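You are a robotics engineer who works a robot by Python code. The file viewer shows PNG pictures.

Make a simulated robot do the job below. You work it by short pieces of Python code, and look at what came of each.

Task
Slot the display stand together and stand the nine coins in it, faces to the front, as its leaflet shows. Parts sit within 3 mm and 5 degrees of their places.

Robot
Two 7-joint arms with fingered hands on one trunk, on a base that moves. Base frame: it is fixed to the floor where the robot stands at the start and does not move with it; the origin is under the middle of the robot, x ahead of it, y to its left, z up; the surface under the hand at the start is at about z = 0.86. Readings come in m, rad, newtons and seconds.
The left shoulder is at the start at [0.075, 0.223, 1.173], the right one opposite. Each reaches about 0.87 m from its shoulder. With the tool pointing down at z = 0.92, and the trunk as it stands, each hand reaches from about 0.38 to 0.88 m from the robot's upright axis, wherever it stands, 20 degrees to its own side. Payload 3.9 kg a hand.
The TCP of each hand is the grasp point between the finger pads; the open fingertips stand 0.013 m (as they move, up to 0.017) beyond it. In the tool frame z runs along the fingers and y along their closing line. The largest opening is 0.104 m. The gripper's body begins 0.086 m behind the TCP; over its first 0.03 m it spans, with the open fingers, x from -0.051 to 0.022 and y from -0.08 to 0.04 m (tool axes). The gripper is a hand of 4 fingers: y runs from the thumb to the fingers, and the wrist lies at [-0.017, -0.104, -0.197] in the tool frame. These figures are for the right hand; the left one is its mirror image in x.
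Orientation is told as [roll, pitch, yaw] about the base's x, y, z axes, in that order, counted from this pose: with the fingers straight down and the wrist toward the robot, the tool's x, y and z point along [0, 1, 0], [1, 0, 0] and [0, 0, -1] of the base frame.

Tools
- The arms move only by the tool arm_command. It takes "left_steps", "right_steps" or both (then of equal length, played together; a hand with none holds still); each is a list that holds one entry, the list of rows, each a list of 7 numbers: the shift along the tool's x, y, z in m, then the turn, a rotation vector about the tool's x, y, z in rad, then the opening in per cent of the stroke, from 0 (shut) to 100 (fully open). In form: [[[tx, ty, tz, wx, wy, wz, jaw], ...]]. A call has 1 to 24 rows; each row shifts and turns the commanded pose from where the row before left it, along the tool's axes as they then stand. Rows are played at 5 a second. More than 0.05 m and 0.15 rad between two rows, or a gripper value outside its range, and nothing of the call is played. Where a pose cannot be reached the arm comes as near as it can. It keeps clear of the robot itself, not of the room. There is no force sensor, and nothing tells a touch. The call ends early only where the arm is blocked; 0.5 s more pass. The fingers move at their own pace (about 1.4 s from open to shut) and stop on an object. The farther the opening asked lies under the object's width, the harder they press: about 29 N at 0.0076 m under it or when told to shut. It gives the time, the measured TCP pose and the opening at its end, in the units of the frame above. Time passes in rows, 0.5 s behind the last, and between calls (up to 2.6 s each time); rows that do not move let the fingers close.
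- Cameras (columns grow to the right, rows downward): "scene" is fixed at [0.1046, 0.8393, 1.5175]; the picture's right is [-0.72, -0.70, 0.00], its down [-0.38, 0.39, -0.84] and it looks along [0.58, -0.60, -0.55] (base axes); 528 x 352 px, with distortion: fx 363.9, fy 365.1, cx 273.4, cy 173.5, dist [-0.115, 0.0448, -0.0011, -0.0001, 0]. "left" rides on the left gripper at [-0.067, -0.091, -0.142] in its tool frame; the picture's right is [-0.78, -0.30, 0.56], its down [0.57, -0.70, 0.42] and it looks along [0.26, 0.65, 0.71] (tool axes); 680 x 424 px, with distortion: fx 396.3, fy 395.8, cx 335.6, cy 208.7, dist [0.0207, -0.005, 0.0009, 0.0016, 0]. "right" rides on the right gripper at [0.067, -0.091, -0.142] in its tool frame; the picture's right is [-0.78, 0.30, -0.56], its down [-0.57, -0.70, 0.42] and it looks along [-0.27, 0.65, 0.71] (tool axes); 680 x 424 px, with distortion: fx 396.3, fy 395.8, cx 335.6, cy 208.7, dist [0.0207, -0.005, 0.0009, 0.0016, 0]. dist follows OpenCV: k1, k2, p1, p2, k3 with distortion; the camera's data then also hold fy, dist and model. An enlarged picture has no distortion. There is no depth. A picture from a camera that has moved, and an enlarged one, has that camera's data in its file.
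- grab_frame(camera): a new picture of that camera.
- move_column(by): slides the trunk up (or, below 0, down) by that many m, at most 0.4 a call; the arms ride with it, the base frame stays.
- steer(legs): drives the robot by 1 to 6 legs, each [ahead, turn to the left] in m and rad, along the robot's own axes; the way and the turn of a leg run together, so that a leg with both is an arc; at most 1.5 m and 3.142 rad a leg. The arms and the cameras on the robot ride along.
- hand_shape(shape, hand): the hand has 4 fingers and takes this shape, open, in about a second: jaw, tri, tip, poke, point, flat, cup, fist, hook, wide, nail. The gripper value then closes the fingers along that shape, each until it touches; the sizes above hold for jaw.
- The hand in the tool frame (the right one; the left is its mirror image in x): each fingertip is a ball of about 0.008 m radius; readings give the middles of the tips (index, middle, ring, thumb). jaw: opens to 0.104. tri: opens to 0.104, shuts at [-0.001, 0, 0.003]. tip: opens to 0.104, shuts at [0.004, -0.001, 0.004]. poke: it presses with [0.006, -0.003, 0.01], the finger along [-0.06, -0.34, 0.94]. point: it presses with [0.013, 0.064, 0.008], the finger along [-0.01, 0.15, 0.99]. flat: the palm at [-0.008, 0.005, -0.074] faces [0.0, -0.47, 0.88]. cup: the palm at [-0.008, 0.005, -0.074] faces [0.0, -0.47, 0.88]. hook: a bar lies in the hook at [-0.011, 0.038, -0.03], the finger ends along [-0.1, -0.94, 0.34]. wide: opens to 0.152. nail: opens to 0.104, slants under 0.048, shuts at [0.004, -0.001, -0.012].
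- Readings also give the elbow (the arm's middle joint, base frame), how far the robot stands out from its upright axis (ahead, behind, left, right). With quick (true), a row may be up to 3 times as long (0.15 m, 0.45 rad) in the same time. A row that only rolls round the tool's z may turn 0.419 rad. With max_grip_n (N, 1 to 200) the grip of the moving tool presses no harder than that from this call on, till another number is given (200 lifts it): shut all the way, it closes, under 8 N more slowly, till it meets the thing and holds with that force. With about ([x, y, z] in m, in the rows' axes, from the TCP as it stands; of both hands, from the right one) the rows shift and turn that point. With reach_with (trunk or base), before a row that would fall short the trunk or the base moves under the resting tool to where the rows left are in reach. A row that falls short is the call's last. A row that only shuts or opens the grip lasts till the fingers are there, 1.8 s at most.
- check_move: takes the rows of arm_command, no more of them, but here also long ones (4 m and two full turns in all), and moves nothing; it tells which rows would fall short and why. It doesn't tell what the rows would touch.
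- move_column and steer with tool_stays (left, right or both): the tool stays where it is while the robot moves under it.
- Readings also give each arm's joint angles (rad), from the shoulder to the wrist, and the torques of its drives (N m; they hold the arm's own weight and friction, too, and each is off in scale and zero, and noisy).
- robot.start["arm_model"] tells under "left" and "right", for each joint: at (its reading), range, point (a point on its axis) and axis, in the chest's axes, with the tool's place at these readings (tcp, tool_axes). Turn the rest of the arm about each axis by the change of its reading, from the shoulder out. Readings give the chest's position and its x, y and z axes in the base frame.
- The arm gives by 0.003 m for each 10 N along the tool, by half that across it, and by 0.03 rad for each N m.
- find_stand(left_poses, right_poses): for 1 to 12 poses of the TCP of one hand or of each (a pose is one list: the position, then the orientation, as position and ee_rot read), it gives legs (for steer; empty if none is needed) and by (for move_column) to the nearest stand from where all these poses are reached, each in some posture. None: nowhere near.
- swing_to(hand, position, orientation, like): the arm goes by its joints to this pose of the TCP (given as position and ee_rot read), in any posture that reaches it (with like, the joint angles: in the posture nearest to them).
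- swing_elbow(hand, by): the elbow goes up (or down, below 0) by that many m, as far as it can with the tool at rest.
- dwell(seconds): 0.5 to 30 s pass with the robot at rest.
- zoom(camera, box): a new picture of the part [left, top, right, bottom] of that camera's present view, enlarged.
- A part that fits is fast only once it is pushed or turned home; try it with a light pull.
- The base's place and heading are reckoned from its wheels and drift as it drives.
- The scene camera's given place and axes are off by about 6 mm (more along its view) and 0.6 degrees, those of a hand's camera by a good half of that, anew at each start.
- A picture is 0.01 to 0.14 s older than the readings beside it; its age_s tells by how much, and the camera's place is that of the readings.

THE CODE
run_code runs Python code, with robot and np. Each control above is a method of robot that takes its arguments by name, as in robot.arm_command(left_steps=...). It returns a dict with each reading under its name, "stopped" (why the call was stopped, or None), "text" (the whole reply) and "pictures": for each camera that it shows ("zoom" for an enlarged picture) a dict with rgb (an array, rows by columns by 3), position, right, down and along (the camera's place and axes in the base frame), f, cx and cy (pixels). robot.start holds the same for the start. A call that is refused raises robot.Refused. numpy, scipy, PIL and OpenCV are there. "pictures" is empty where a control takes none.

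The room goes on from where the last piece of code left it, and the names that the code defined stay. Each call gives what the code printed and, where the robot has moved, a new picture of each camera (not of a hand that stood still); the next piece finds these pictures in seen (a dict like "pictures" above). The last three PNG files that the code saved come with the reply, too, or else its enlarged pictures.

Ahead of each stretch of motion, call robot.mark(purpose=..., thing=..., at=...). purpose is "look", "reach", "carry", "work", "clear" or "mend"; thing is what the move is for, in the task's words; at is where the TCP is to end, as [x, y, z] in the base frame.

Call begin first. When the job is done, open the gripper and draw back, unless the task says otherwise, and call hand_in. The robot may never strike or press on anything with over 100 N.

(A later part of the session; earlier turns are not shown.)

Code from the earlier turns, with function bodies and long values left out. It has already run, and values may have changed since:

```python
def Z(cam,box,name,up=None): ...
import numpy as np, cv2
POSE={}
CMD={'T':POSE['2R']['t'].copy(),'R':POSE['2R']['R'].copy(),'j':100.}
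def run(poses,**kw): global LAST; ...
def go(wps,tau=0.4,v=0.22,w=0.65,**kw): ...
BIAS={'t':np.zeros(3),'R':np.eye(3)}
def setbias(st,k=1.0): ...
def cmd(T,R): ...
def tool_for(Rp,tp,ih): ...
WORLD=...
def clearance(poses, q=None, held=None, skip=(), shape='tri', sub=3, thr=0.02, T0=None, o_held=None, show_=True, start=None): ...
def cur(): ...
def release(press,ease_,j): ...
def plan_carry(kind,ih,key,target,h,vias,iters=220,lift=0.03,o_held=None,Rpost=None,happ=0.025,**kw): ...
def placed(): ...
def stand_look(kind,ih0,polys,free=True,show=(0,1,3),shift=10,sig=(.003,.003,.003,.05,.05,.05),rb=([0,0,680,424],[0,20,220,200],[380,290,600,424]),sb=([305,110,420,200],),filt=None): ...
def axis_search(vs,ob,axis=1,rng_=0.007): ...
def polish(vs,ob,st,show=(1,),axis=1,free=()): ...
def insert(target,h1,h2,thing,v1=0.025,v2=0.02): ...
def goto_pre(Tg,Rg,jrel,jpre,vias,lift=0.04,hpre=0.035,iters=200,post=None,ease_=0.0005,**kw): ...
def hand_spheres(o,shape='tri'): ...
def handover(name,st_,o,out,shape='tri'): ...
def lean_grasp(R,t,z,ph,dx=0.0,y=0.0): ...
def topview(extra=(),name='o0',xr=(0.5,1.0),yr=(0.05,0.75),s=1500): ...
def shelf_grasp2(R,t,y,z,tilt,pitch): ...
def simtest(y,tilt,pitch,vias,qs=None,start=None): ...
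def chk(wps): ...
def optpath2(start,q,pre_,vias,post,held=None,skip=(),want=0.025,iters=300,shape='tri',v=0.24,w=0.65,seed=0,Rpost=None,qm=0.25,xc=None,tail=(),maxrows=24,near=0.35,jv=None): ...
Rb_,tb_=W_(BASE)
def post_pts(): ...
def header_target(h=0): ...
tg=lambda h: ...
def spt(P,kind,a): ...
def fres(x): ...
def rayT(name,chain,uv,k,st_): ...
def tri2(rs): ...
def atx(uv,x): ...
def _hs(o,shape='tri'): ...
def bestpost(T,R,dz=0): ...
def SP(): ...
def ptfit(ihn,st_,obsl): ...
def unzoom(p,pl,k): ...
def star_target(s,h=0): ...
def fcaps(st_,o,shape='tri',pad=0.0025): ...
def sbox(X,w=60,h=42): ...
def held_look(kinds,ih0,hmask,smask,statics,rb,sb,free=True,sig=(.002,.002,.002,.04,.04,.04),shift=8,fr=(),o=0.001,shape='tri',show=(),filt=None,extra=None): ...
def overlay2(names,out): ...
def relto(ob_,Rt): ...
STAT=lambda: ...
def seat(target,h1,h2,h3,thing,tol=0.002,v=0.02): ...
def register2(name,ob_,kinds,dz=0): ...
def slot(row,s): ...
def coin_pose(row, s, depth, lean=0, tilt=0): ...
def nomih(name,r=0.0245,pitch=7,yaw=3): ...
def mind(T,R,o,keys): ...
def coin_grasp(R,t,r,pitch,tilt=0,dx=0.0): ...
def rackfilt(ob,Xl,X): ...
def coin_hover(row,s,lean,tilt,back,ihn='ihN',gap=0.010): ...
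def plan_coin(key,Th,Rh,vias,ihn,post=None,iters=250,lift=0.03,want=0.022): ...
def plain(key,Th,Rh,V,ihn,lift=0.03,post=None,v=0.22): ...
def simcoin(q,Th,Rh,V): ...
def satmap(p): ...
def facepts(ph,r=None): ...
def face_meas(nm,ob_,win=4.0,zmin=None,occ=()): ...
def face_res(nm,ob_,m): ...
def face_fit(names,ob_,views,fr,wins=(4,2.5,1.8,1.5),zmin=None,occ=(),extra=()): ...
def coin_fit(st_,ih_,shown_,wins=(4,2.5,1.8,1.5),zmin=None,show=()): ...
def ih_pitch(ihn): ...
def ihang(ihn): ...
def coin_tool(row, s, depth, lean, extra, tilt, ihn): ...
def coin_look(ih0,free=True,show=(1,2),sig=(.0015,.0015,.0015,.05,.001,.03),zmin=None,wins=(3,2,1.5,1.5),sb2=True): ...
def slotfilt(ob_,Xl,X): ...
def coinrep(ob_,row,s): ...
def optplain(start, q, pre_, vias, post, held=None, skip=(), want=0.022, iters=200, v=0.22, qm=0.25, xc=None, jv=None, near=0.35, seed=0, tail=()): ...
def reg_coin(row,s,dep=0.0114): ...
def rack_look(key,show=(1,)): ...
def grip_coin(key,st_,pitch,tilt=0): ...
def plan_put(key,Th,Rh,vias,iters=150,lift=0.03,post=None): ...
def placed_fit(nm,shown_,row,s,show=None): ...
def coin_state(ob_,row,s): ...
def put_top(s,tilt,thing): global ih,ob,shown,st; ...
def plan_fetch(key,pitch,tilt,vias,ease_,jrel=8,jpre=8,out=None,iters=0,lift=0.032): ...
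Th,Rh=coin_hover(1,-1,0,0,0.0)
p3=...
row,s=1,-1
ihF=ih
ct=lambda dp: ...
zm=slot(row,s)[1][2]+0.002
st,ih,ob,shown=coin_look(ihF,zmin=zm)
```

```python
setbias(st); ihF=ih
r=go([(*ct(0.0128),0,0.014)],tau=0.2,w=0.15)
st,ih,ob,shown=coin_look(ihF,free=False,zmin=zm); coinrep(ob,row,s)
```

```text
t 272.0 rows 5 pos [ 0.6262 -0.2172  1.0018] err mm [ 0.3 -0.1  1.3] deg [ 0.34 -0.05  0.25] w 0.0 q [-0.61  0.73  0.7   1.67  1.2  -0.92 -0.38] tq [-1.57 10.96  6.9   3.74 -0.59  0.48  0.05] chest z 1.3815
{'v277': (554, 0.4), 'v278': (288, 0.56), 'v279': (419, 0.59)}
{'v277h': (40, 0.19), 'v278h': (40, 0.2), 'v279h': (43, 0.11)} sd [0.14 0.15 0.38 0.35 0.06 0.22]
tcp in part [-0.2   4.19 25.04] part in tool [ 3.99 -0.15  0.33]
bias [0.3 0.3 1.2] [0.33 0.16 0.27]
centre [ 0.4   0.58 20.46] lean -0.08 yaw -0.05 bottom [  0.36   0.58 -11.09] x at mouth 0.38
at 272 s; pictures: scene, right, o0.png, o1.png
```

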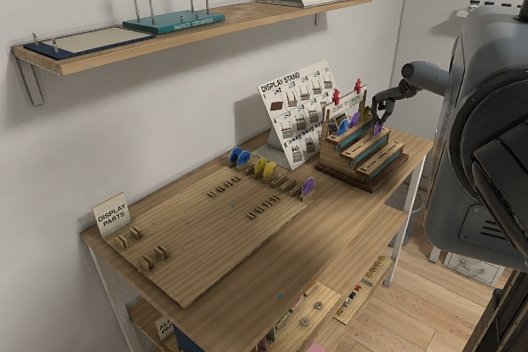

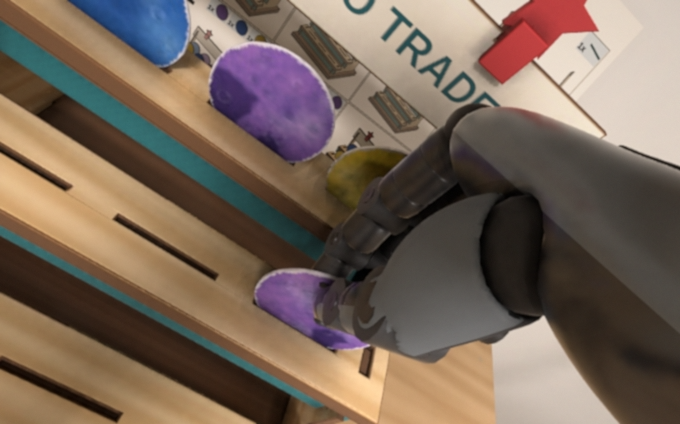

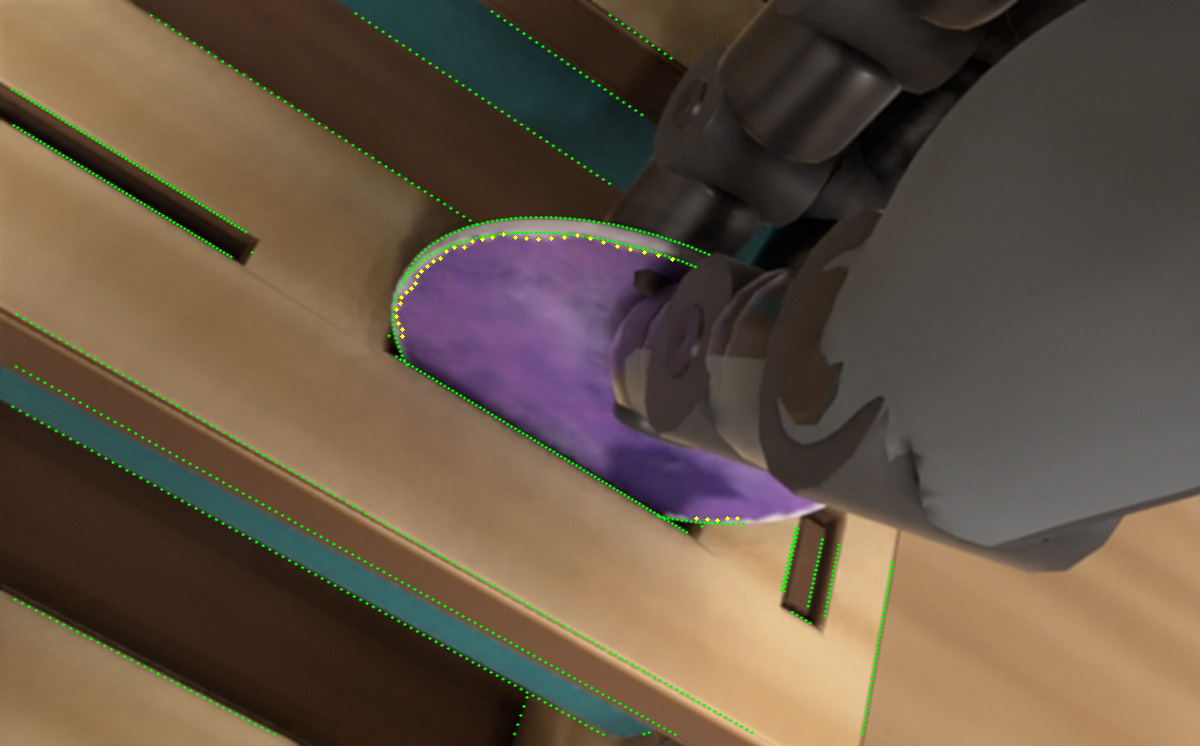

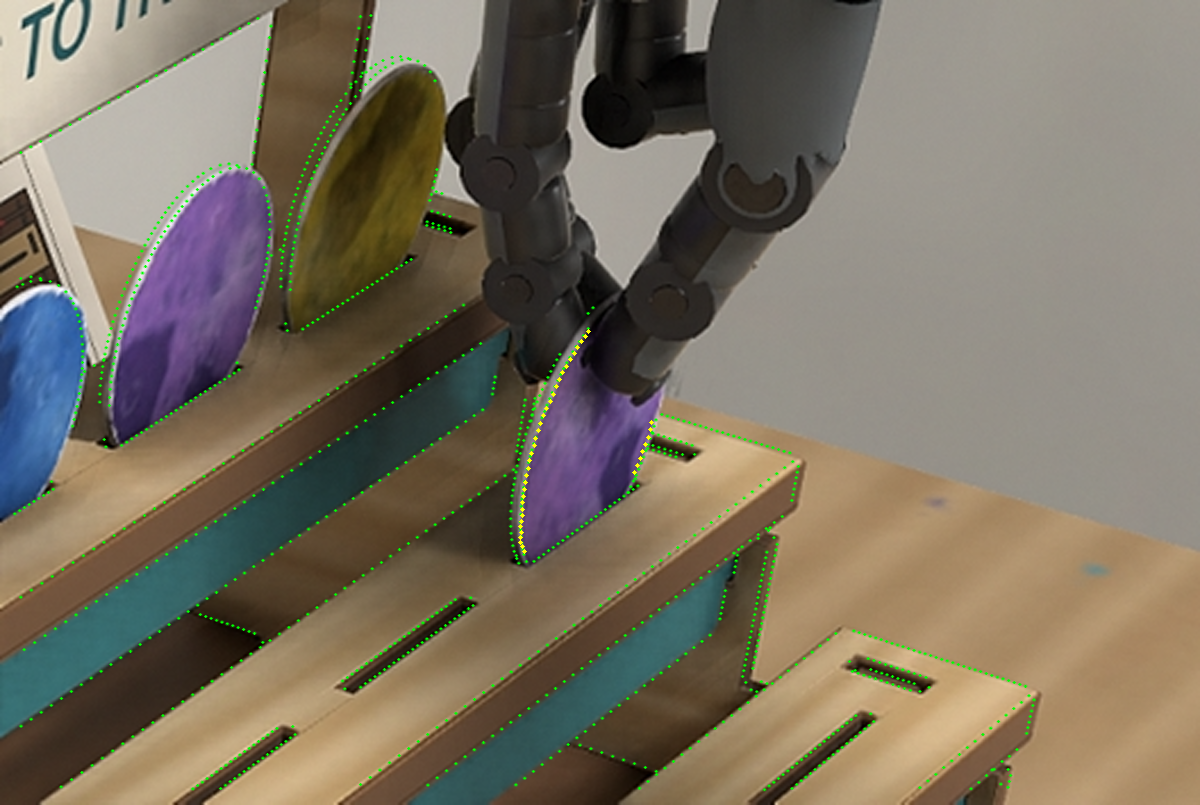

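```python
reg_coin(1,-1); BIAS['t']*=0;BIAS['R']=np.eye(3)
print(list(WORLD))
p1,c,Tg=plan_fetch('c7',11.5,0,[[0.61,-0.13,1.05],[0.615,0.0,1.05],[0.72,0.10,1.04],[0.85,0.145,1.015]],0.0015,iters=0)
print(len(p1),np.round([q[0] for q in p1],3).tolist())
```

```text
['base', 'sL', 'sR', 'c0', 'c4', 'c5', 'c7', 'c8', 'Pri1', 'Psh1', 'Pri2', 'Psh2', 'Pri3', 'Psh3', 'Phdr', 'Pst1', 'Pst1f', 'Pst2', 'Pst2f', 'Pk21', 'Pk20', 'Pk22', 'Pk10']
cost 3.94 [[0.61, -0.13, 1.05], [0.615, 0.0, 1.05], [0.72, 0.1, 1.04], [0.85, 0.145, 1.015]]
 rows 19 close: {'thumb-Pk10': (np.float64(2.9), 0), 'middle-Pk10': (np.float64(3.0), 1), 'index-Pk10': (np.float64(3.1), 1)}
 margins [0.41 0.86 1.82 0.21 1.66 0.93 2.63] end q [ 0.3   0.46 -0.06  1.25  0.23 -0.73  0.32] elbow [0.41 0.08 1.14]
 rows 14 close: {'middle-Pk10': (np.float64(13.5), 0), 'thumb-Pk10': (np.float64(15.8), 0), 'index-Pk10': (np.float64(16.9), 0), 'middle-Pk20': (np.float64(19.4), 0), 'ring-Phdr': (np.float64(23.1), 7)}
 margins [0.41 0.89 1.82 0.21 1.71 0.93 2.65] end q [ 0.28  0.49 -0.05  1.32  0.25 -0.78  0.32] elbow [0.41 0.07 1.14]
 rows 5 close: {'thumb-c7': (np.float64(2.2), 2), 'middle-c8': (np.float64(3.1), 4), 'index-c7': (np.float64(3.2), 4), 'middle-c7': (np.float64(4.2), 3)}
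 margins [1.45 0.84 2.49 1.13 2.64 1.29 2.68] end q [ 0.31  0.44 -0.07  1.16  0.21 -0.65  0.32] elbow [0.41 0.09 1.14]
every row is in reach
19 [[0.626, -0.217, 1.005], [0.626, -0.217, 1.015], [0.624, -0.213, 1.028], [0.62, -0.189, 1.039], [0.614, -0.149, 1.046], [0.611, -0.107, 1.05], [0.613, -0.064, 1.05], [0.616, -0.023, 1.05], [0.632, 0.014, 1.048], [0.661, 0.044, 1.046], [0.692, 0.074, 1.043], [0.726, 0.098, 1.038], [0.764, 0.115, 1.032], [0.804, 0.129, 1.024], [0.842, 0.143, 1.013], [0.875, 0.155, 0.994], [0.892, 0.165, 0.971], [0.895, 0.17, 0.957], [0.895, 0.171, 0.953]]
at 272 s; pictures: scene
```

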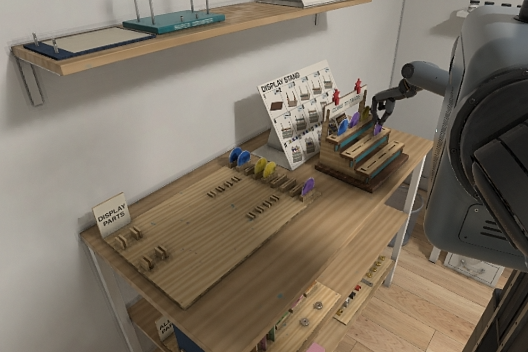

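```python
robot.mark(purpose='clear',thing='purple coin in the middle row',at=list(map(float,CMD['T']+[0,0,0.03])))
release(0.0005,0.0015,8)
robot.mark(purpose='reach',thing='blue coin for the middle row',at=list(map(float,Tg)))
run(p1); st=rack_look('c7')
Z('scene',[310,72,410,172],'o1',2.2)
```

```text
t 274.1 rows 4 pos [ 0.6252 -0.2155  1.0022] err mm [-0.7  1.6  0.2] deg [ 0.45 -0.05  0.03] w 0.0073 q [-0.62  0.73  0.7   1.67  1.2  -0.92 -0.38] tq [-1.03 12.69  7.46  4.16 -0.56  0.69  0.04] chest z 1.3814
t 278.4 rows 19 pos [0.8947 0.1714 0.9525] err mm [-0.7  0.4 -0. ] deg [ 0.06  0.51 -0.28] w 0.0073 q [ 0.31  0.46 -0.06  1.25  0.22 -0.74  0.33] tq [14.    7.34  4.11  6.16 -1.11  0.95  0.09] chest z 1.3814
{'v280': (44, 0.71), 'v281': (65, 0.49)}
tcp in coin [-0.1  3.8 51.1] bias [-0.3  1.7  0.1]
at 278 s; pictures: scene, right, o0.png, o1.png
```

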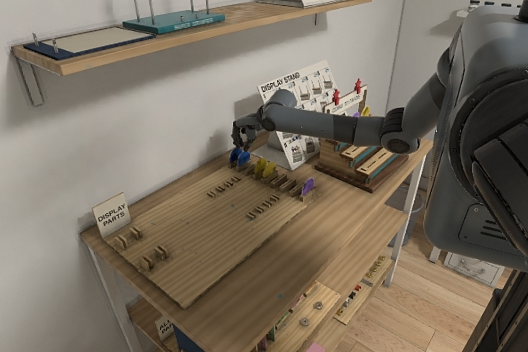

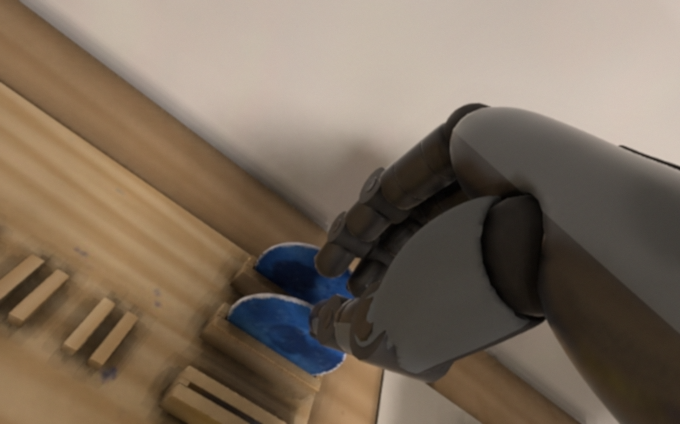

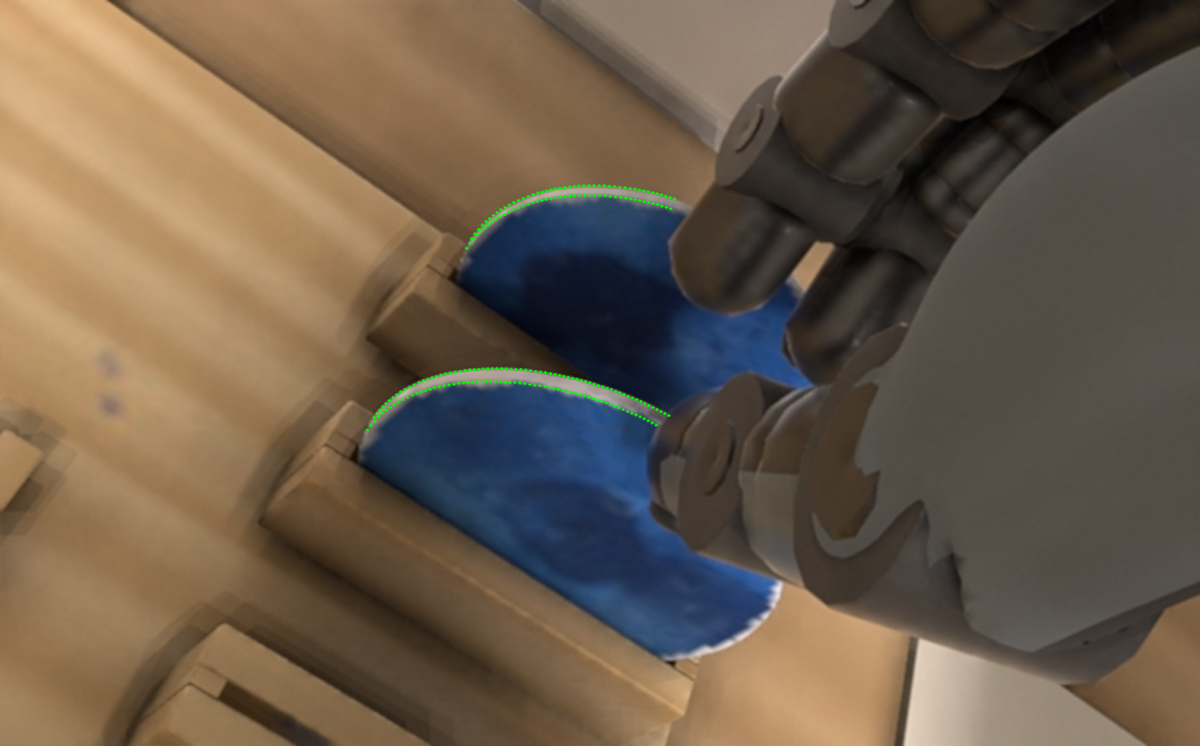

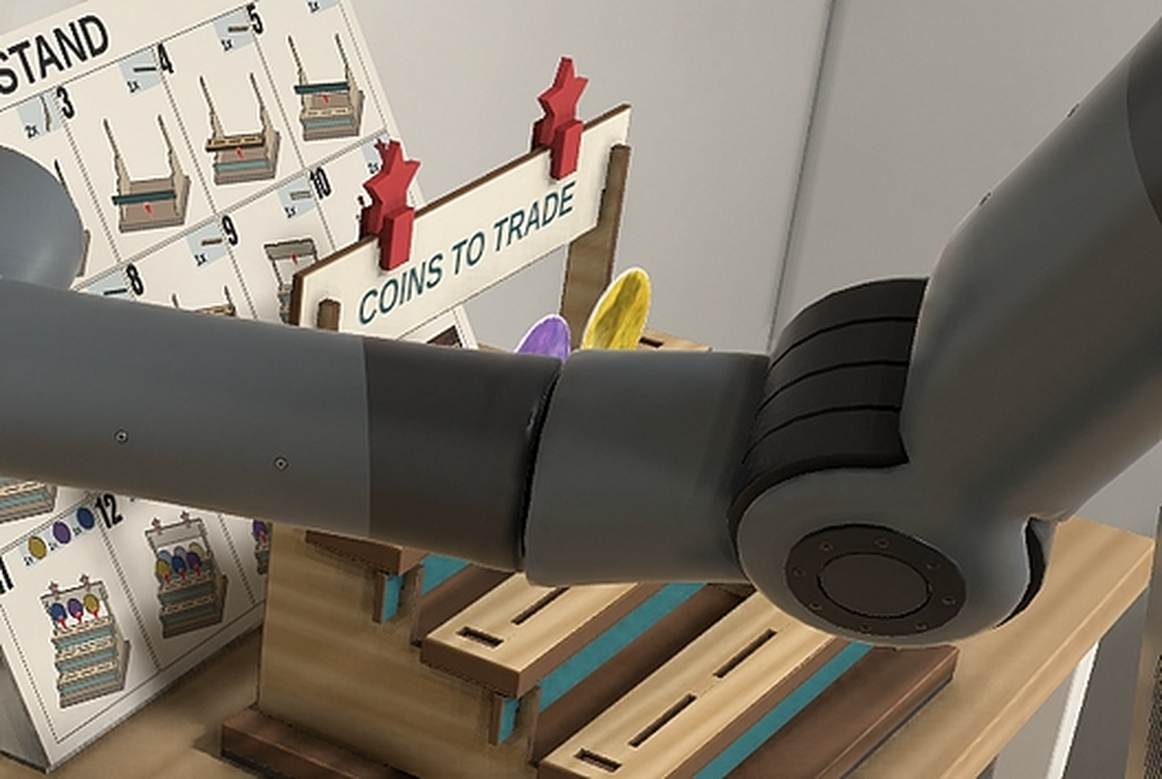

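```python
grip_coin('c7',st,11.5,0)
nomih('ihN',0.0247,7.2,3.5)
Th,Rh=coin_hover(1,0,0,0,0.0)
p3,c=plan_put('c7',Th,Rh,[[0.86,0.15,1.015],[0.72,0.10,1.05],[0.625,0.01,1.05],[0.61,-0.08,1.045]],iters=0,post=[(Th+Rb_@[-0.008,0.015,0.016],Rh,0),(Th,Rh,0,0.1)])
```

```text
rows 5 close: {'thumb-c7': (np.float64(2.2), 2), 'index-c7': (np.float64(3.1), 4), 'middle-c8': (np.float64(3.5), 4), 'middle-c7': (np.float64(4.1), 4)}
 margins [1.45 0.84 2.5  1.13 2.64 1.29 2.68] end q [ 0.31  0.44 -0.07  1.17  0.21 -0.64  0.32] elbow [0.41 0.09 1.14]
t 280.5 rows 6 pos [0.8953 0.1693 0.9275] err mm [-0.  -0.3  1.1] deg [ 0.39  0.19 -0.06] w 0.0002 q [ 0.31  0.44 -0.07  1.17  0.22 -0.65  0.32] tq [13.81  7.55  3.5   6.4  -1.    0.9   0.03] chest z 1.3814
[[0.0072, 0.0071, 0.0039], [-0.011, 0.007, 0.0041], [-0.0301, -0.0074, -0.0568], [-0.0001, -0.0074, 0.0026]]
cost 3.84 [[0.86, 0.15, 1.015], [0.72, 0.1, 1.05], [0.625, 0.01, 1.05], [0.61, -0.08, 1.045]]
 rows 17 close: {'HELD-rack': (np.float64(0.4), 0), 'middle-c8': (np.float64(6.5), 0), 'HELD-Psh2': (np.float64(10.4), 16), 'HELD-Pk10': (np.float64(14.7), 16), 'index-c8': (np.float64(14.8), 0), 'HELD-Psh3': (np.float64(15.0), 11), 'middle-Pk21': (np.float64(17.6), 16)}
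 margins [0.38 0.85 1.9  0.21 1.75 0.94 2.66] end q [-0.73  0.67  0.66  1.95  1.11 -0.85 -0.24] elbow [ 0.16 -0.07  1.22]
every row is in reach [ 0.6215 -0.1456  1.0227] [[0.895, 0.17, 0.93], [0.892, 0.168, 0.957], [0.851, 0.148, 1.011], [0.776, 0.12, 1.036], [0.702, 0.082, 1.049], [0.641, 0.023, 1.05], [0.615, -0.055, 1.046], [0.615, -0.129, 1.034], [0.622, -0.146, 1.023]]
at 280 s; pictures: scene, right
```

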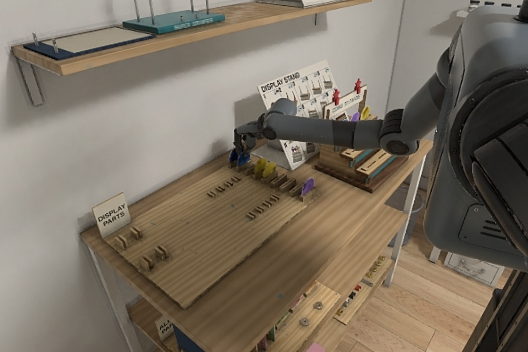

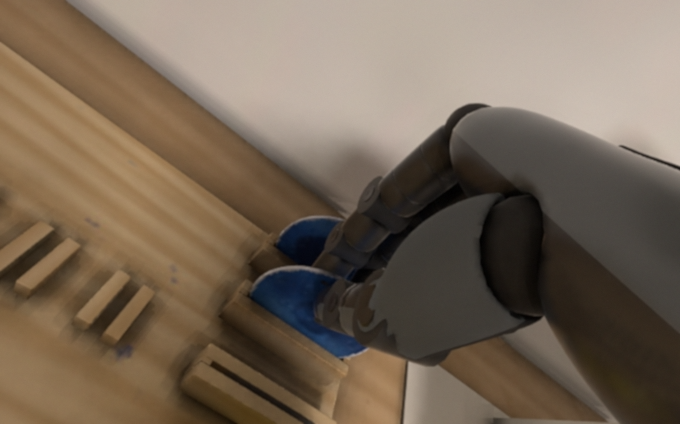

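```python
H=('coin',POSE['ihN']['R'],POSE['ihN']['t'])
print(np.round([q[0] for q in p3[:6]],4))
_=clearance(p3[2:],held=H,skip=('c7',),thr=0.02,sub=5,start=p3[1])
_=clearance(p3[3:],held=H,skip=('c7',),thr=0.02,sub=5,start=p3[2])
```

```text
[[0.8953 0.1696 0.9299]
 [0.8953 0.1696 0.9398]
 [0.8918 0.1676 0.9571]
 [0.8781 0.1601 0.9844]
 [0.8512 0.1477 1.0112]
 [0.8154 0.1341 1.0262]]
 rows 15 close: {'HELD-rack': (np.float64(1.8), 0), 'HELD-Psh2': (np.float64(10.4), 14), 'HELD-Pk10': (np.float64(14.7), 14), 'HELD-Psh3': (np.float64(15.0), 9), 'middle-c8': (np.float64(17.4), 0), 'middle-Pk21': (np.float64(17.6), 14)}
 margins [0.38 0.87 1.9  0.21 1.75 0.94 2.66] end q [-0.73  0.67  0.66  1.95  1.11 -0.85 -0.24] elbow [ 0.16 -0.07  1.22]
 rows 14 close: {'HELD-Psh2': (np.float64(10.4), 13), 'HELD-Pk10': (np.float64(14.7), 13), 'HELD-Psh3': (np.float64(15.0), 8), 'middle-Pk21': (np.float64(17.6), 13)}
 margins [0.38 0.9  1.9  0.21 1.75 0.94 2.66] end q [-0.73  0.67  0.66  1.95  1.11 -0.85 -0.24] elbow [ 0.16 -0.07  1.22]
at 280 s; pictures: none, as the robot has not moved
```

```python
p3,c=plan_put('c7',Th,Rh,[[0.86,0.15,1.018],[0.72,0.10,1.05],[0.622,0.01,1.05],[0.608,-0.08,1.045]],iters=0,lift=0.038,post=[(Th+Rb_@[-0.008,0.015,0.016],Rh,0),(Th,Rh,0,0.1)])
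assert 'every row' in c
row,s=1,0
robot.mark(purpose='carry',thing='blue coin for the middle row',at=list(map(float,Th))); del WORLD['c7']; run(p3); st,ih,ob,shown=coin_look('ihN',sig=(.002,.002,.002,.06,.001,.04),wins=(4,2.5,1.8,1.5)); coinrep(ob,row,s)
```

```text
cost 3.62 [[0.86, 0.15, 1.018], [0.72, 0.1, 1.05], [0.622, 0.01, 1.05], [0.608, -0.08, 1.045]]
 rows 18 close: {'HELD-rack': (np.float64(0.3), 0), 'middle-c8': (np.float64(6.5), 0), 'HELD-Psh2': (np.float64(10.4), 17), 'HELD-Pk10': (np.float64(14.7), 17), 'index-c8': (np.float64(14.8), 0), 'middle-Pk21': (np.float64(17.6), 17), 'HELD-Psh3': (np.float64(17.9), 11)}
 margins [0.37 0.85 1.9  0.2  1.75 0.94 2.67] end q [-0.73  0.67  0.66  1.95  1.11 -0.85 -0.24] elbow [ 0.16 -0.07  1.22]
every row is in reach [ 0.6215 -0.1456  1.0227] [[0.895, 0.17, 0.93], [0.895, 0.169, 0.953], [0.87, 0.156, 0.999], [0.802, 0.129, 1.031], [0.727, 0.099, 1.047], [0.662, 0.047, 1.05], [0.618, -0.019, 1.048], [0.611, -0.1, 1.042], [0.62, -0.143, 1.026]]
t 284.4 rows 18 pos [ 0.6224 -0.1455  1.0239] err mm [0.9 0.1 1.2] deg [0.01 0.32 0.11] w 0.0002 q [-0.72  0.66  0.66  1.95  1.1  -0.86 -0.24] tq [-1.18  9.24  7.45  4.43 -0.76  0.87  0.15] chest z 1.3814
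{'v283': (541, 0.79), 'v284': (317, 1.06), 'v285': (478, 0.91)}
{'v283h': (78, 0.18), 'v284h': (78, 0.15), 'v285h': (74, 0.14)} sd [0.11 0.11 0.21 0.18 0.06 0.16]
tcp in part [-1.08  3.75 26.75] part in tool [ 8.32 -0.14  1.89]
bias [ 0.6 -0.1  0.7] [ 0.26  0.1  -0.05]
centre [ 1.18 -1.89 40.21] lean -1.19 yaw 1.55 bottom [ 0.52 -1.91  8.67] x at mouth 0.34
at 284 s; pictures: scene, right, o0.png, o1.png
```

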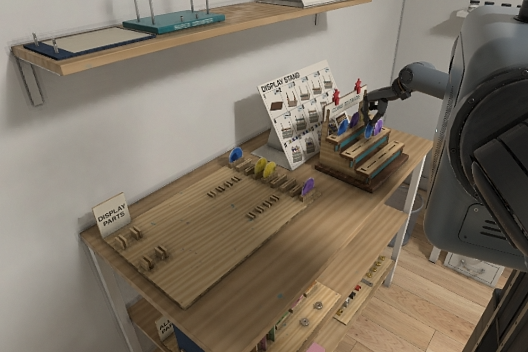

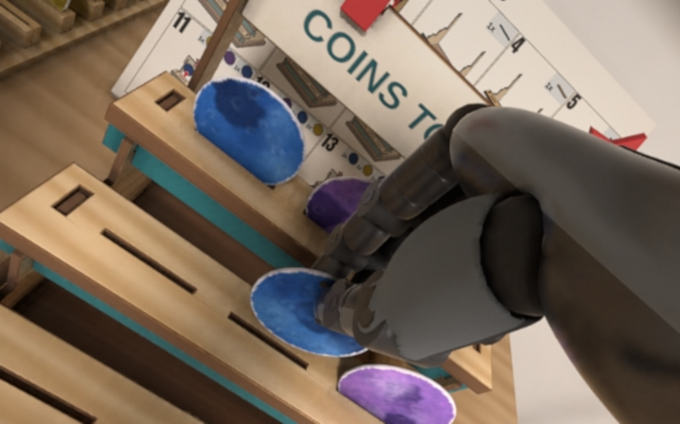

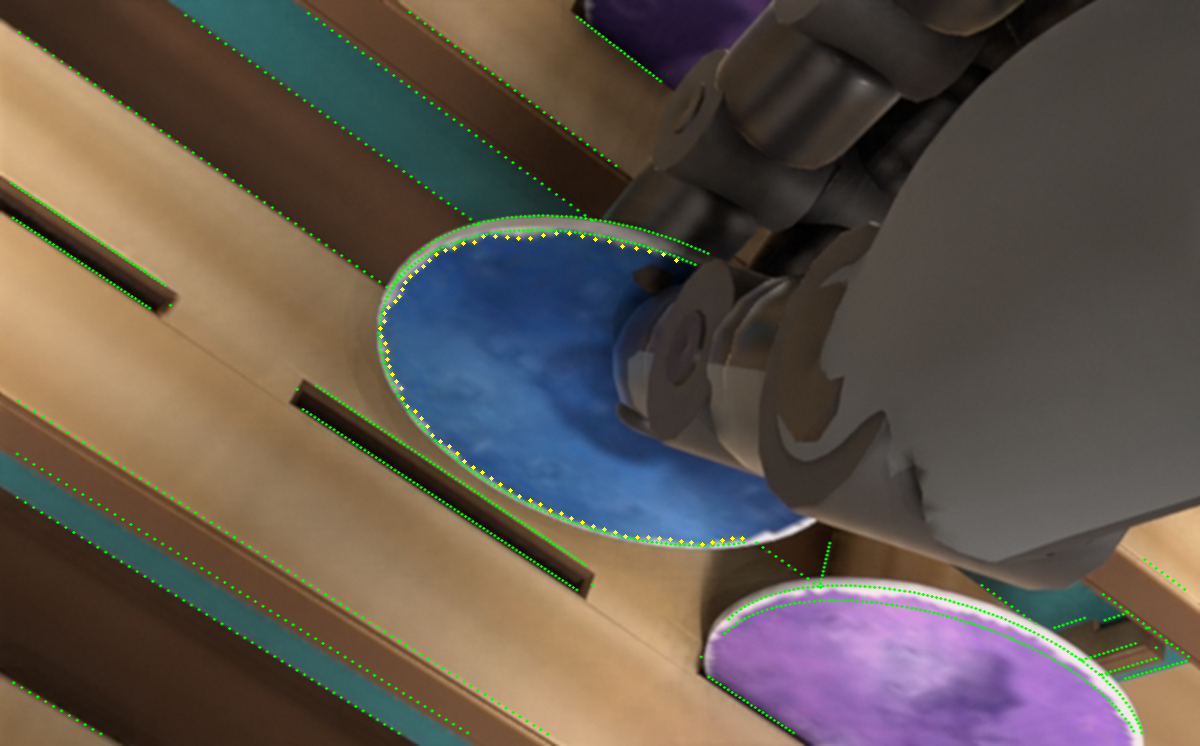

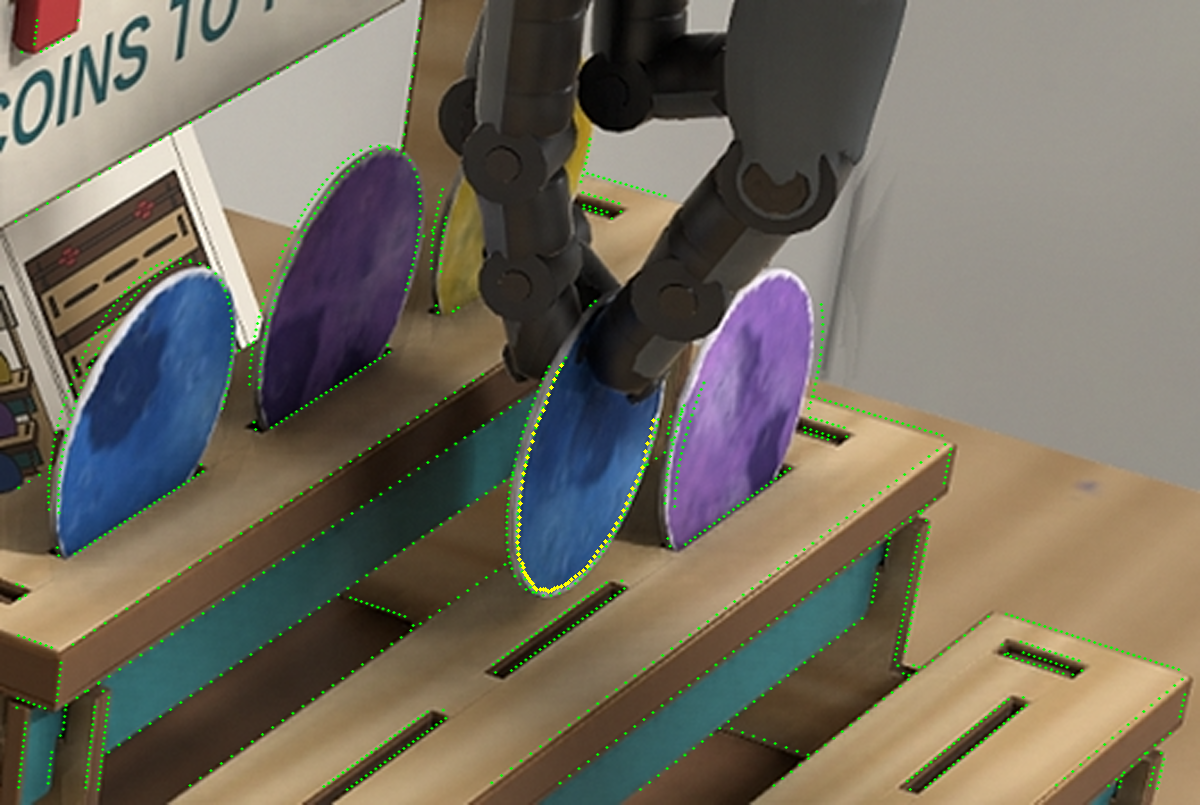

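```python
def put_low(row,s,thing):
    global st,ih,ob,shown
    setbias(st); ihF=ih
    ct=lambda dp:cmd(*coin_tool(row,s,dp,0,0,0,ihF))
    T_,R_=coin_tool(row,s,0.0128,0,0,0,ihF); md=mind(T_,R_,0.0,[k for k in WORLD if k.startswith('Pk') or k in('Phdr',)]); print({k:float(v[0]) for k,v in md.items()})
    assert min(v[0] for v in md.values())>4
    robot.mark(purpose='work',thing=thing,at=list(map(float,ct(0.0128)[0])))
    go([(*ct(-0.0035),0,0.02),(*ct(0.003),0,0.012)],tau=0.2,w=0.15)
    zm=slot(row,s)[1][2]+0.002
    st,ih,ob,shown=coin_look(ihF,zmin=zm); coinrep(ob,row,s); c,ln,b=coin_state(ob,row,s)
    if b[2]>-1.8 or abs(b[0])>1.2: print('NOT IN'); return
    setbias(st); ihF=ih
    go([(*ct(0.0128),0,0.014)],tau=0.2,w=0.15)
    st,ih,ob,shown=coin_look(ihF,free=False,zmin=zm); coinrep(ob,row,s)
put_low(1,0,'blue coin into the middle row, middle slot')
```

```text
{'Phdr': 53.0, 'Pk21': 14.8, 'Pk20': 38.3, 'Pk22': 42.9, 'Pk10': 32.2}
t 286.0 rows 6 pos [ 0.6195 -0.1443  1.012 ] err mm [-0.3 -0.5  1. ] deg [-0.11 -0.1   0.18] w 0.0002 q [-0.72  0.62  0.63  1.95  1.06 -0.82 -0.23] tq [-1.57  8.91  7.4   3.77 -0.79  0.86  0.11] chest z 1.3814
{'v287': (516, 0.66), 'v288': (226, 0.75), 'v289': (490, 0.71)}
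{'v287h': (56, 0.17), 'v288h': (57, 0.16), 'v289h': (55, 0.08)} sd [0.12 0.12 0.25 0.22 0.06 0.17]
tcp in part [-0.51  3.28 27.  ] part in tool [ 5.6  -0.24 -0.18]
bias [-0.9 -0.1  0.2] [-0.11  0.14  0.26]
centre [-0.61  0.38 27.86] lean 2.64 yaw 2.39 bottom [ 0.85  0.44 -3.65] x at mouth 0.68
t 287.3 rows 5 pos [ 0.6221 -0.1446  1.0034] err mm [ 0.3 -0.3  1.4] deg [-0.18  0.06 -0.  ] w 0.0002 q [-0.69  0.63  0.61  1.93  0.99 -0.85 -0.15] tq [-1.4   9.31  6.91  4.71 -0.82  0.74  0.01] chest z 1.3814
{'v291': (546, 0.63), 'v292': (235, 0.5), 'v293': (510, 0.75)}
{'v291h': (40, 0.18), 'v292h': (41, 0.17), 'v293h': (40, 0.09)} sd [0.13 0.15 0.4  0.38 0.06 0.21]
tcp in part [-0.38  3.2  26.8 ] part in tool [ 5.45 -0.25 -0.36]
bias [-0.2 -0.4  1. ] [-0.15  0.24  0.09]
centre [ 0.52 -0.33 19.69] lean 0.05 yaw 0.00 bottom [  0.55  -0.33 -11.85] x at mouth 0.54
at 287 s; pictures: scene, right, o0.png, o1.png
```

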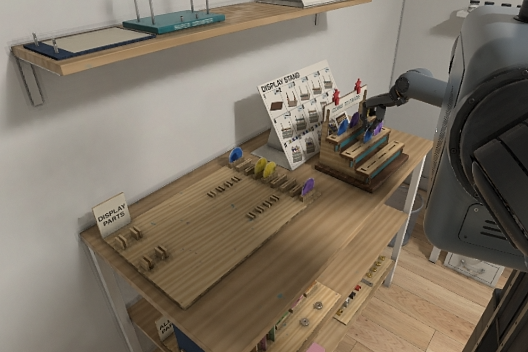

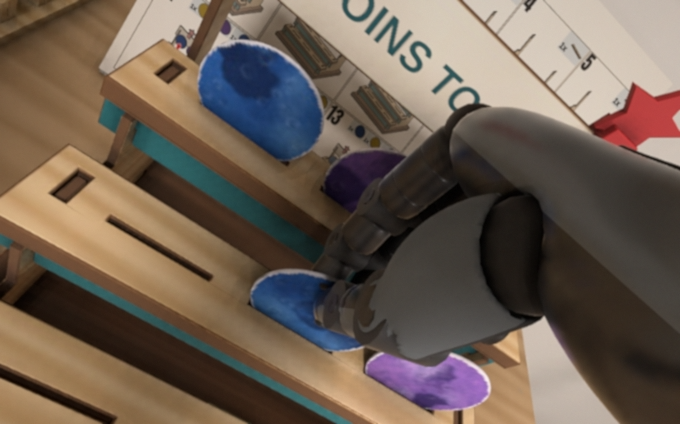

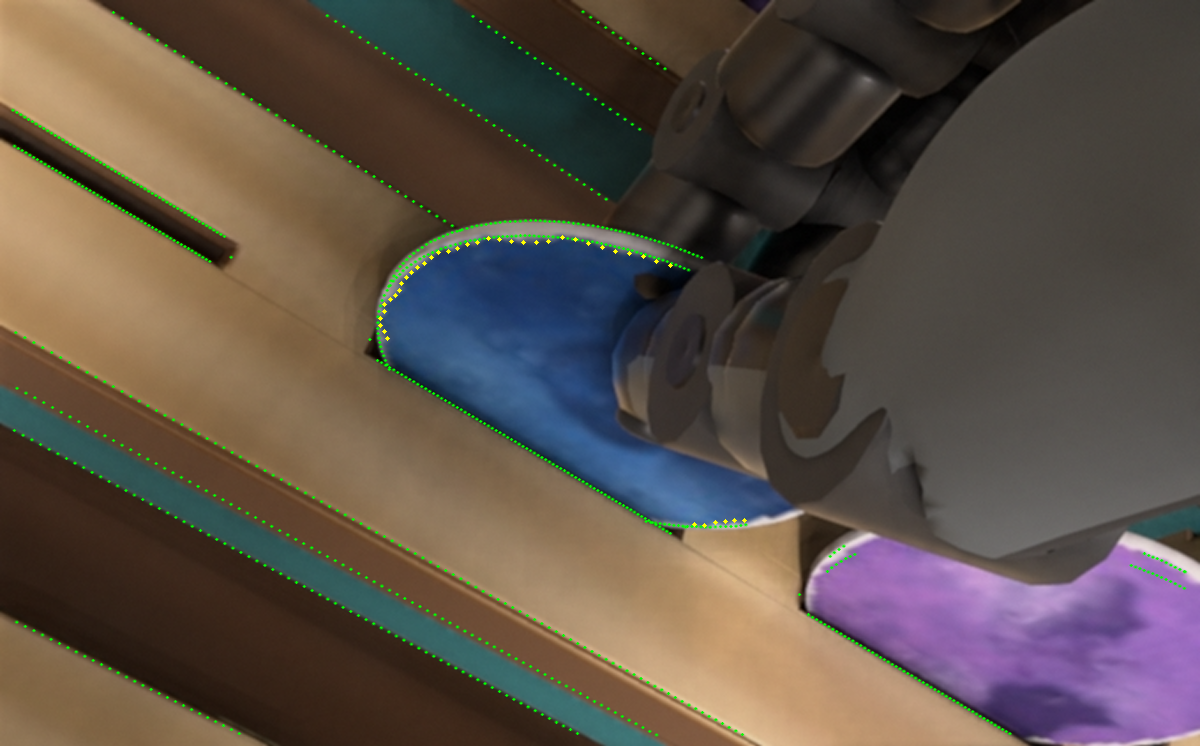

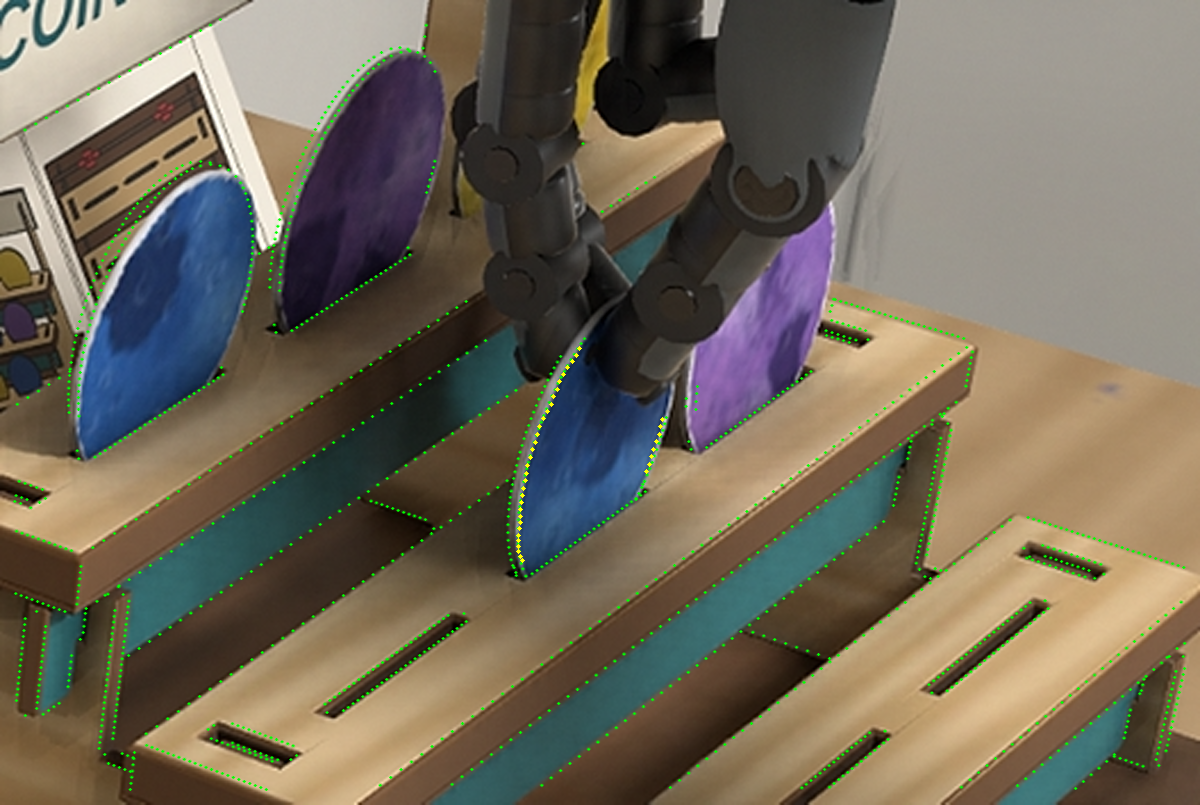

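```python
reg_coin(1,0); BIAS['t']*=0;BIAS['R']=np.eye(3)
p1,c,Tg=plan_fetch('c4',11.5,0,[[0.608,-0.06,1.05],[0.622,0.02,1.048],[0.72,0.115,1.025]],0.0015,iters=0)
print(len(p1),np.round([q[0] for q in p1],3).tolist())
```

```text
cost 2.9 [[0.608, -0.06, 1.05], [0.622, 0.02, 1.048], [0.72, 0.115, 1.025]]
 rows 15 close: {'thumb-Pk11': (np.float64(2.4), 0), 'middle-Pk11': (np.float64(3.5), 1), 'index-Pk11': (np.float64(3.7), 1)}
 margins [0.4  0.8  1.91 0.19 1.85 0.99 2.64] end q [-0.07  0.39 -0.01  1.72  0.12 -0.82  0.36] elbow [0.31 0.05 1.11]
 rows 10 close: {'middle-Pk11': (np.float64(15.0), 0), 'thumb-Pk11': (np.float64(15.8), 0), 'index-Pk11': (np.float64(18.2), 0), 'middle-Pk21': (np.float64(19.6), 0)}
 margins [0.4  0.82 1.92 0.19 1.91 0.99 2.65] end q [-0.08  0.42  0.    1.78  0.15 -0.87  0.35] elbow [0.3  0.04 1.12]
 rows 5 close: {'thumb-c4': (np.float64(2.0), 2), 'middle-c5': (np.float64(2.9), 4), 'index-c4': (np.float64(3.3), 4), 'middle-c4': (np.float64(4.3), 3)}
 margins [1.08 0.77 2.54 0.8  2.74 1.19 2.64] end q [-0.06  0.37 -0.02  1.64  0.1  -0.75  0.36] elbow [0.31 0.06 1.11]
every row is in reach
15 [[0.622, -0.144, 1.007], [0.621, -0.144, 1.017], [0.62, -0.14, 1.03], [0.617, -0.116, 1.04], [0.612, -0.076, 1.046], [0.613, -0.034, 1.049], [0.623, 0.006, 1.047], [0.644, 0.041, 1.043], [0.674, 0.07, 1.036], [0.704, 0.099, 1.028], [0.735, 0.123, 1.013], [0.765, 0.141, 0.992], [0.782, 0.154, 0.971], [0.785, 0.159, 0.957], [0.785, 0.161, 0.952]]
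at 287 s; pictures: scene
```

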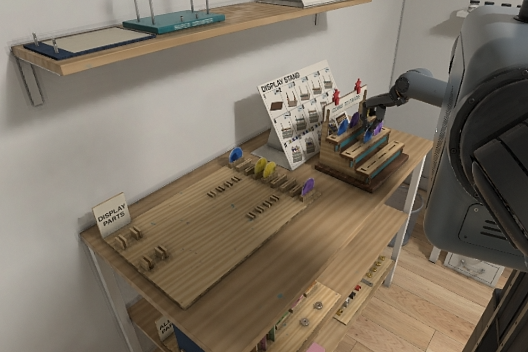

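```python
robot.mark(purpose='clear',thing='blue coin in the middle row',at=list(map(float,CMD['T']+[0,0,0.03])))
release(0,0.0015,8)
robot.mark(purpose='reach',thing='yellow coin for the middle row',at=list(map(float,Tg)))
run(p1); st=rack_look('c4')
Z('scene',[310,72,410,172],'o1',2.2)
```

```text
t 288.7 rows 2 pos [ 0.6212 -0.144   1.0041] err mm [-0.6  0.3  0.6] deg [-0.3   0.06 -0.01] w 0.0077 q [-0.69  0.63  0.61  1.93  0.99 -0.85 -0.15] tq [-0.93  9.59  7.33  4.51 -0.77  0.83  0.09] chest z 1.3814
t 292.2 rows 15 pos [0.7852 0.1615 0.9525] err mm [0.4 0.9 0.2] deg [-0.06  0.14 -0.07] w 0.008 q [-0.06  0.4  -0.03  1.72  0.12 -0.83  0.37] tq [ 7.93  5.74  3.92  7.12 -1.18  0.92  0.15] chest z 1.3814
{'v294': (44, 0.75), 'v295': (65, 0.63)}
tcp in coin [ 0.3  3.8 51. ] bias [-0.1  1.8 -0. ]
at 292 s; pictures: scene, right, o0.png, o1.png
```

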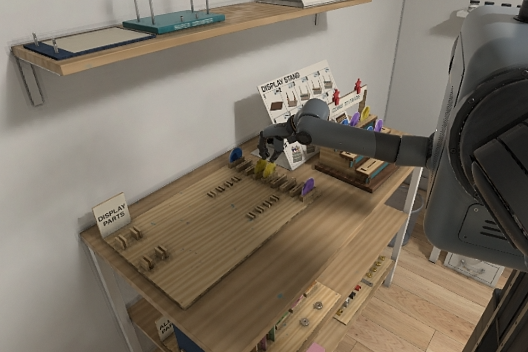

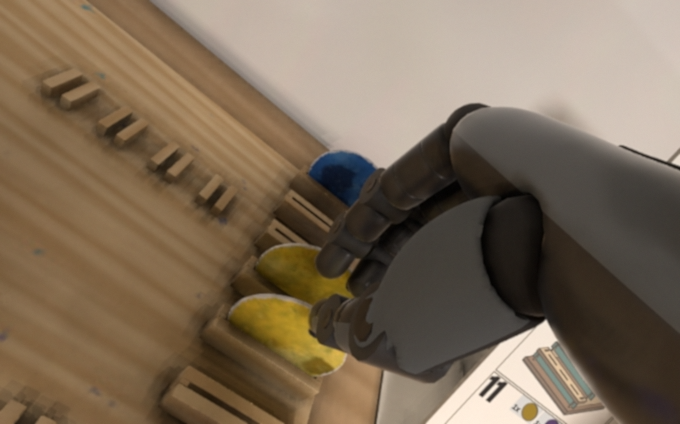

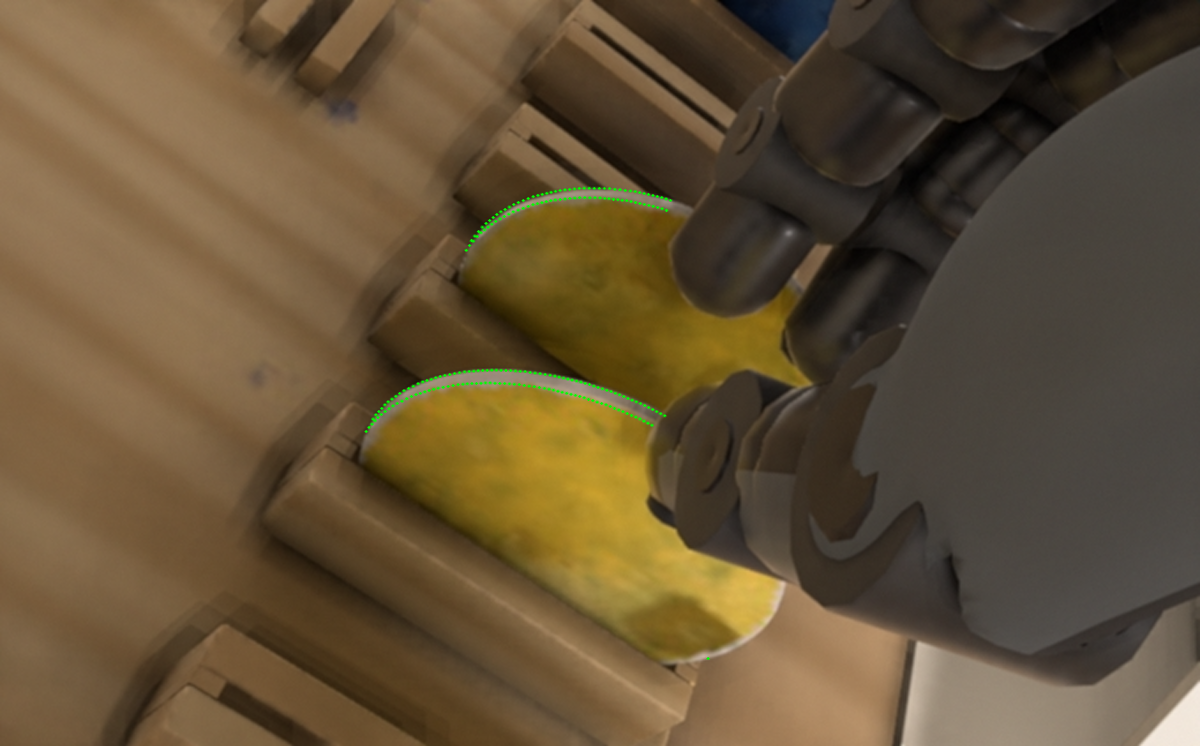

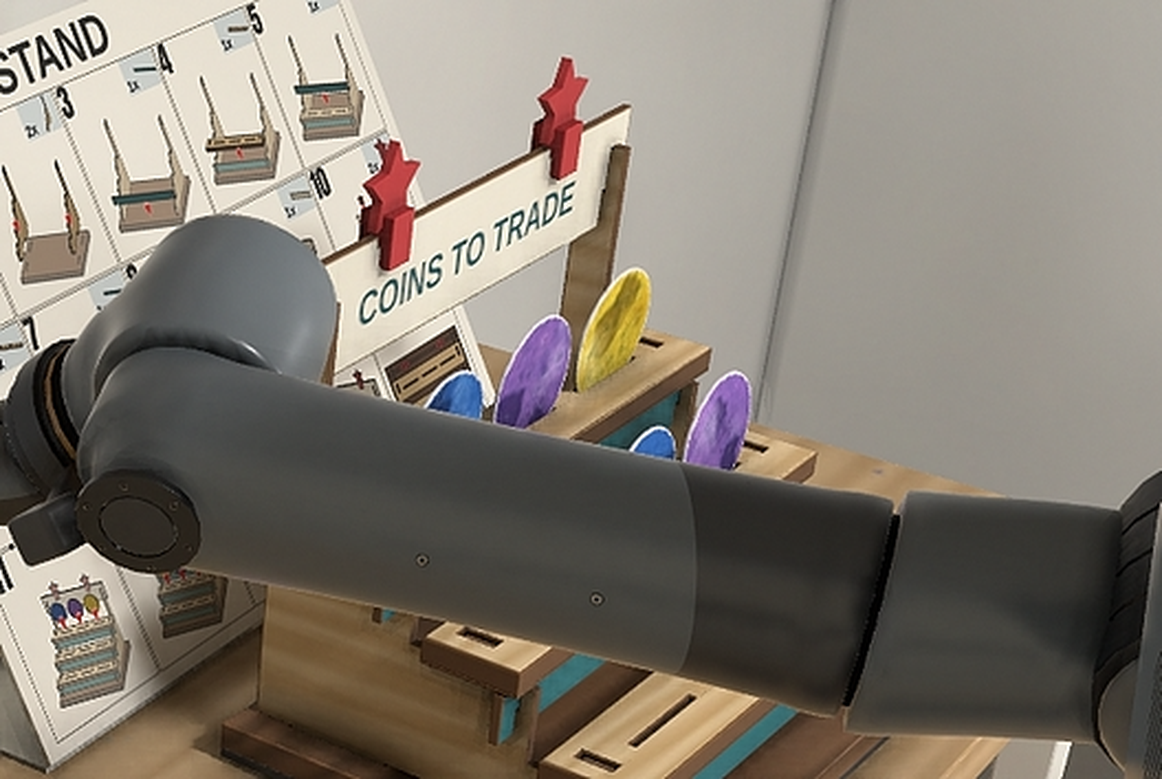

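```python
grip_coin('c4',st,11.5,0)
nomih('ihN',0.0255,6.5,2.0)
Th,Rh=coin_hover(1,1,0,0,0.0)
p3,c=plan_put('c4',Th,Rh,[[0.745,0.135,1.018],[0.64,0.05,1.045],[0.61,-0.02,1.045]],iters=0,lift=0.038,post=[(Th+Rb_@[-0.008,0.015,0.016],Rh,0),(Th,Rh,0,0.1)])
```

```text
rows 5 close: {'thumb-c4': (np.float64(2.2), 2), 'index-c4': (np.float64(3.0), 4), 'middle-c5': (np.float64(3.4), 4), 'middle-c4': (np.float64(3.9), 4)}
 margins [1.08 0.78 2.54 0.8  2.74 1.19 2.63] end q [-0.07  0.38 -0.03  1.64  0.1  -0.75  0.36] elbow [0.31 0.06 1.11]
t 294.3 rows 6 pos [0.7854 0.1589 0.9262] err mm [ 0.9 -0.2 -0.2] deg [-0.1   0.25 -0.12] w 0.0 q [-0.06  0.38 -0.03  1.64  0.1  -0.76  0.36] tq [ 8.61  5.23  3.88  6.76 -1.06  0.85  0.04] chest z 1.3814
[[0.0073, 0.0063, 0.0037], [-0.011, 0.006, 0.0042], [-0.0301, -0.0071, -0.0559], [-0.0004, -0.0083, 0.0033]]
cost 2.46 [[0.745, 0.135, 1.018], [0.64, 0.05, 1.045], [0.61, -0.02, 1.045]]
 rows 14 close: {'HELD-rack': (np.float64(0.3), 0), 'HELD-tray': (np.float64(1.6), 0), 'middle-c5': (np.float64(6.5), 0), 'HELD-Psh2': (np.float64(10.5), 13), 'HELD-Pk11': (np.float64(14.7), 13), 'index-c5': (np.float64(14.7), 0), 'middle-Pk22': (np.float64(19.0), 13)}
 margins [0.39 0.79 2.03 0.19 2.04 0.98 2.64] end q [-0.74  0.58  0.53  2.15  0.82 -0.87  0.02] elbow [ 0.14 -0.05  1.21]
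every row is in reach [ 0.617  -0.0717  1.0237] [[0.785, 0.159, 0.93], [0.784, 0.159, 0.952], [0.76, 0.144, 0.997], [0.702, 0.1, 1.029], [0.643, 0.045, 1.043], [0.612, -0.028, 1.043], [0.615, -0.069, 1.027]]
at 294 s; pictures: scene, right
```

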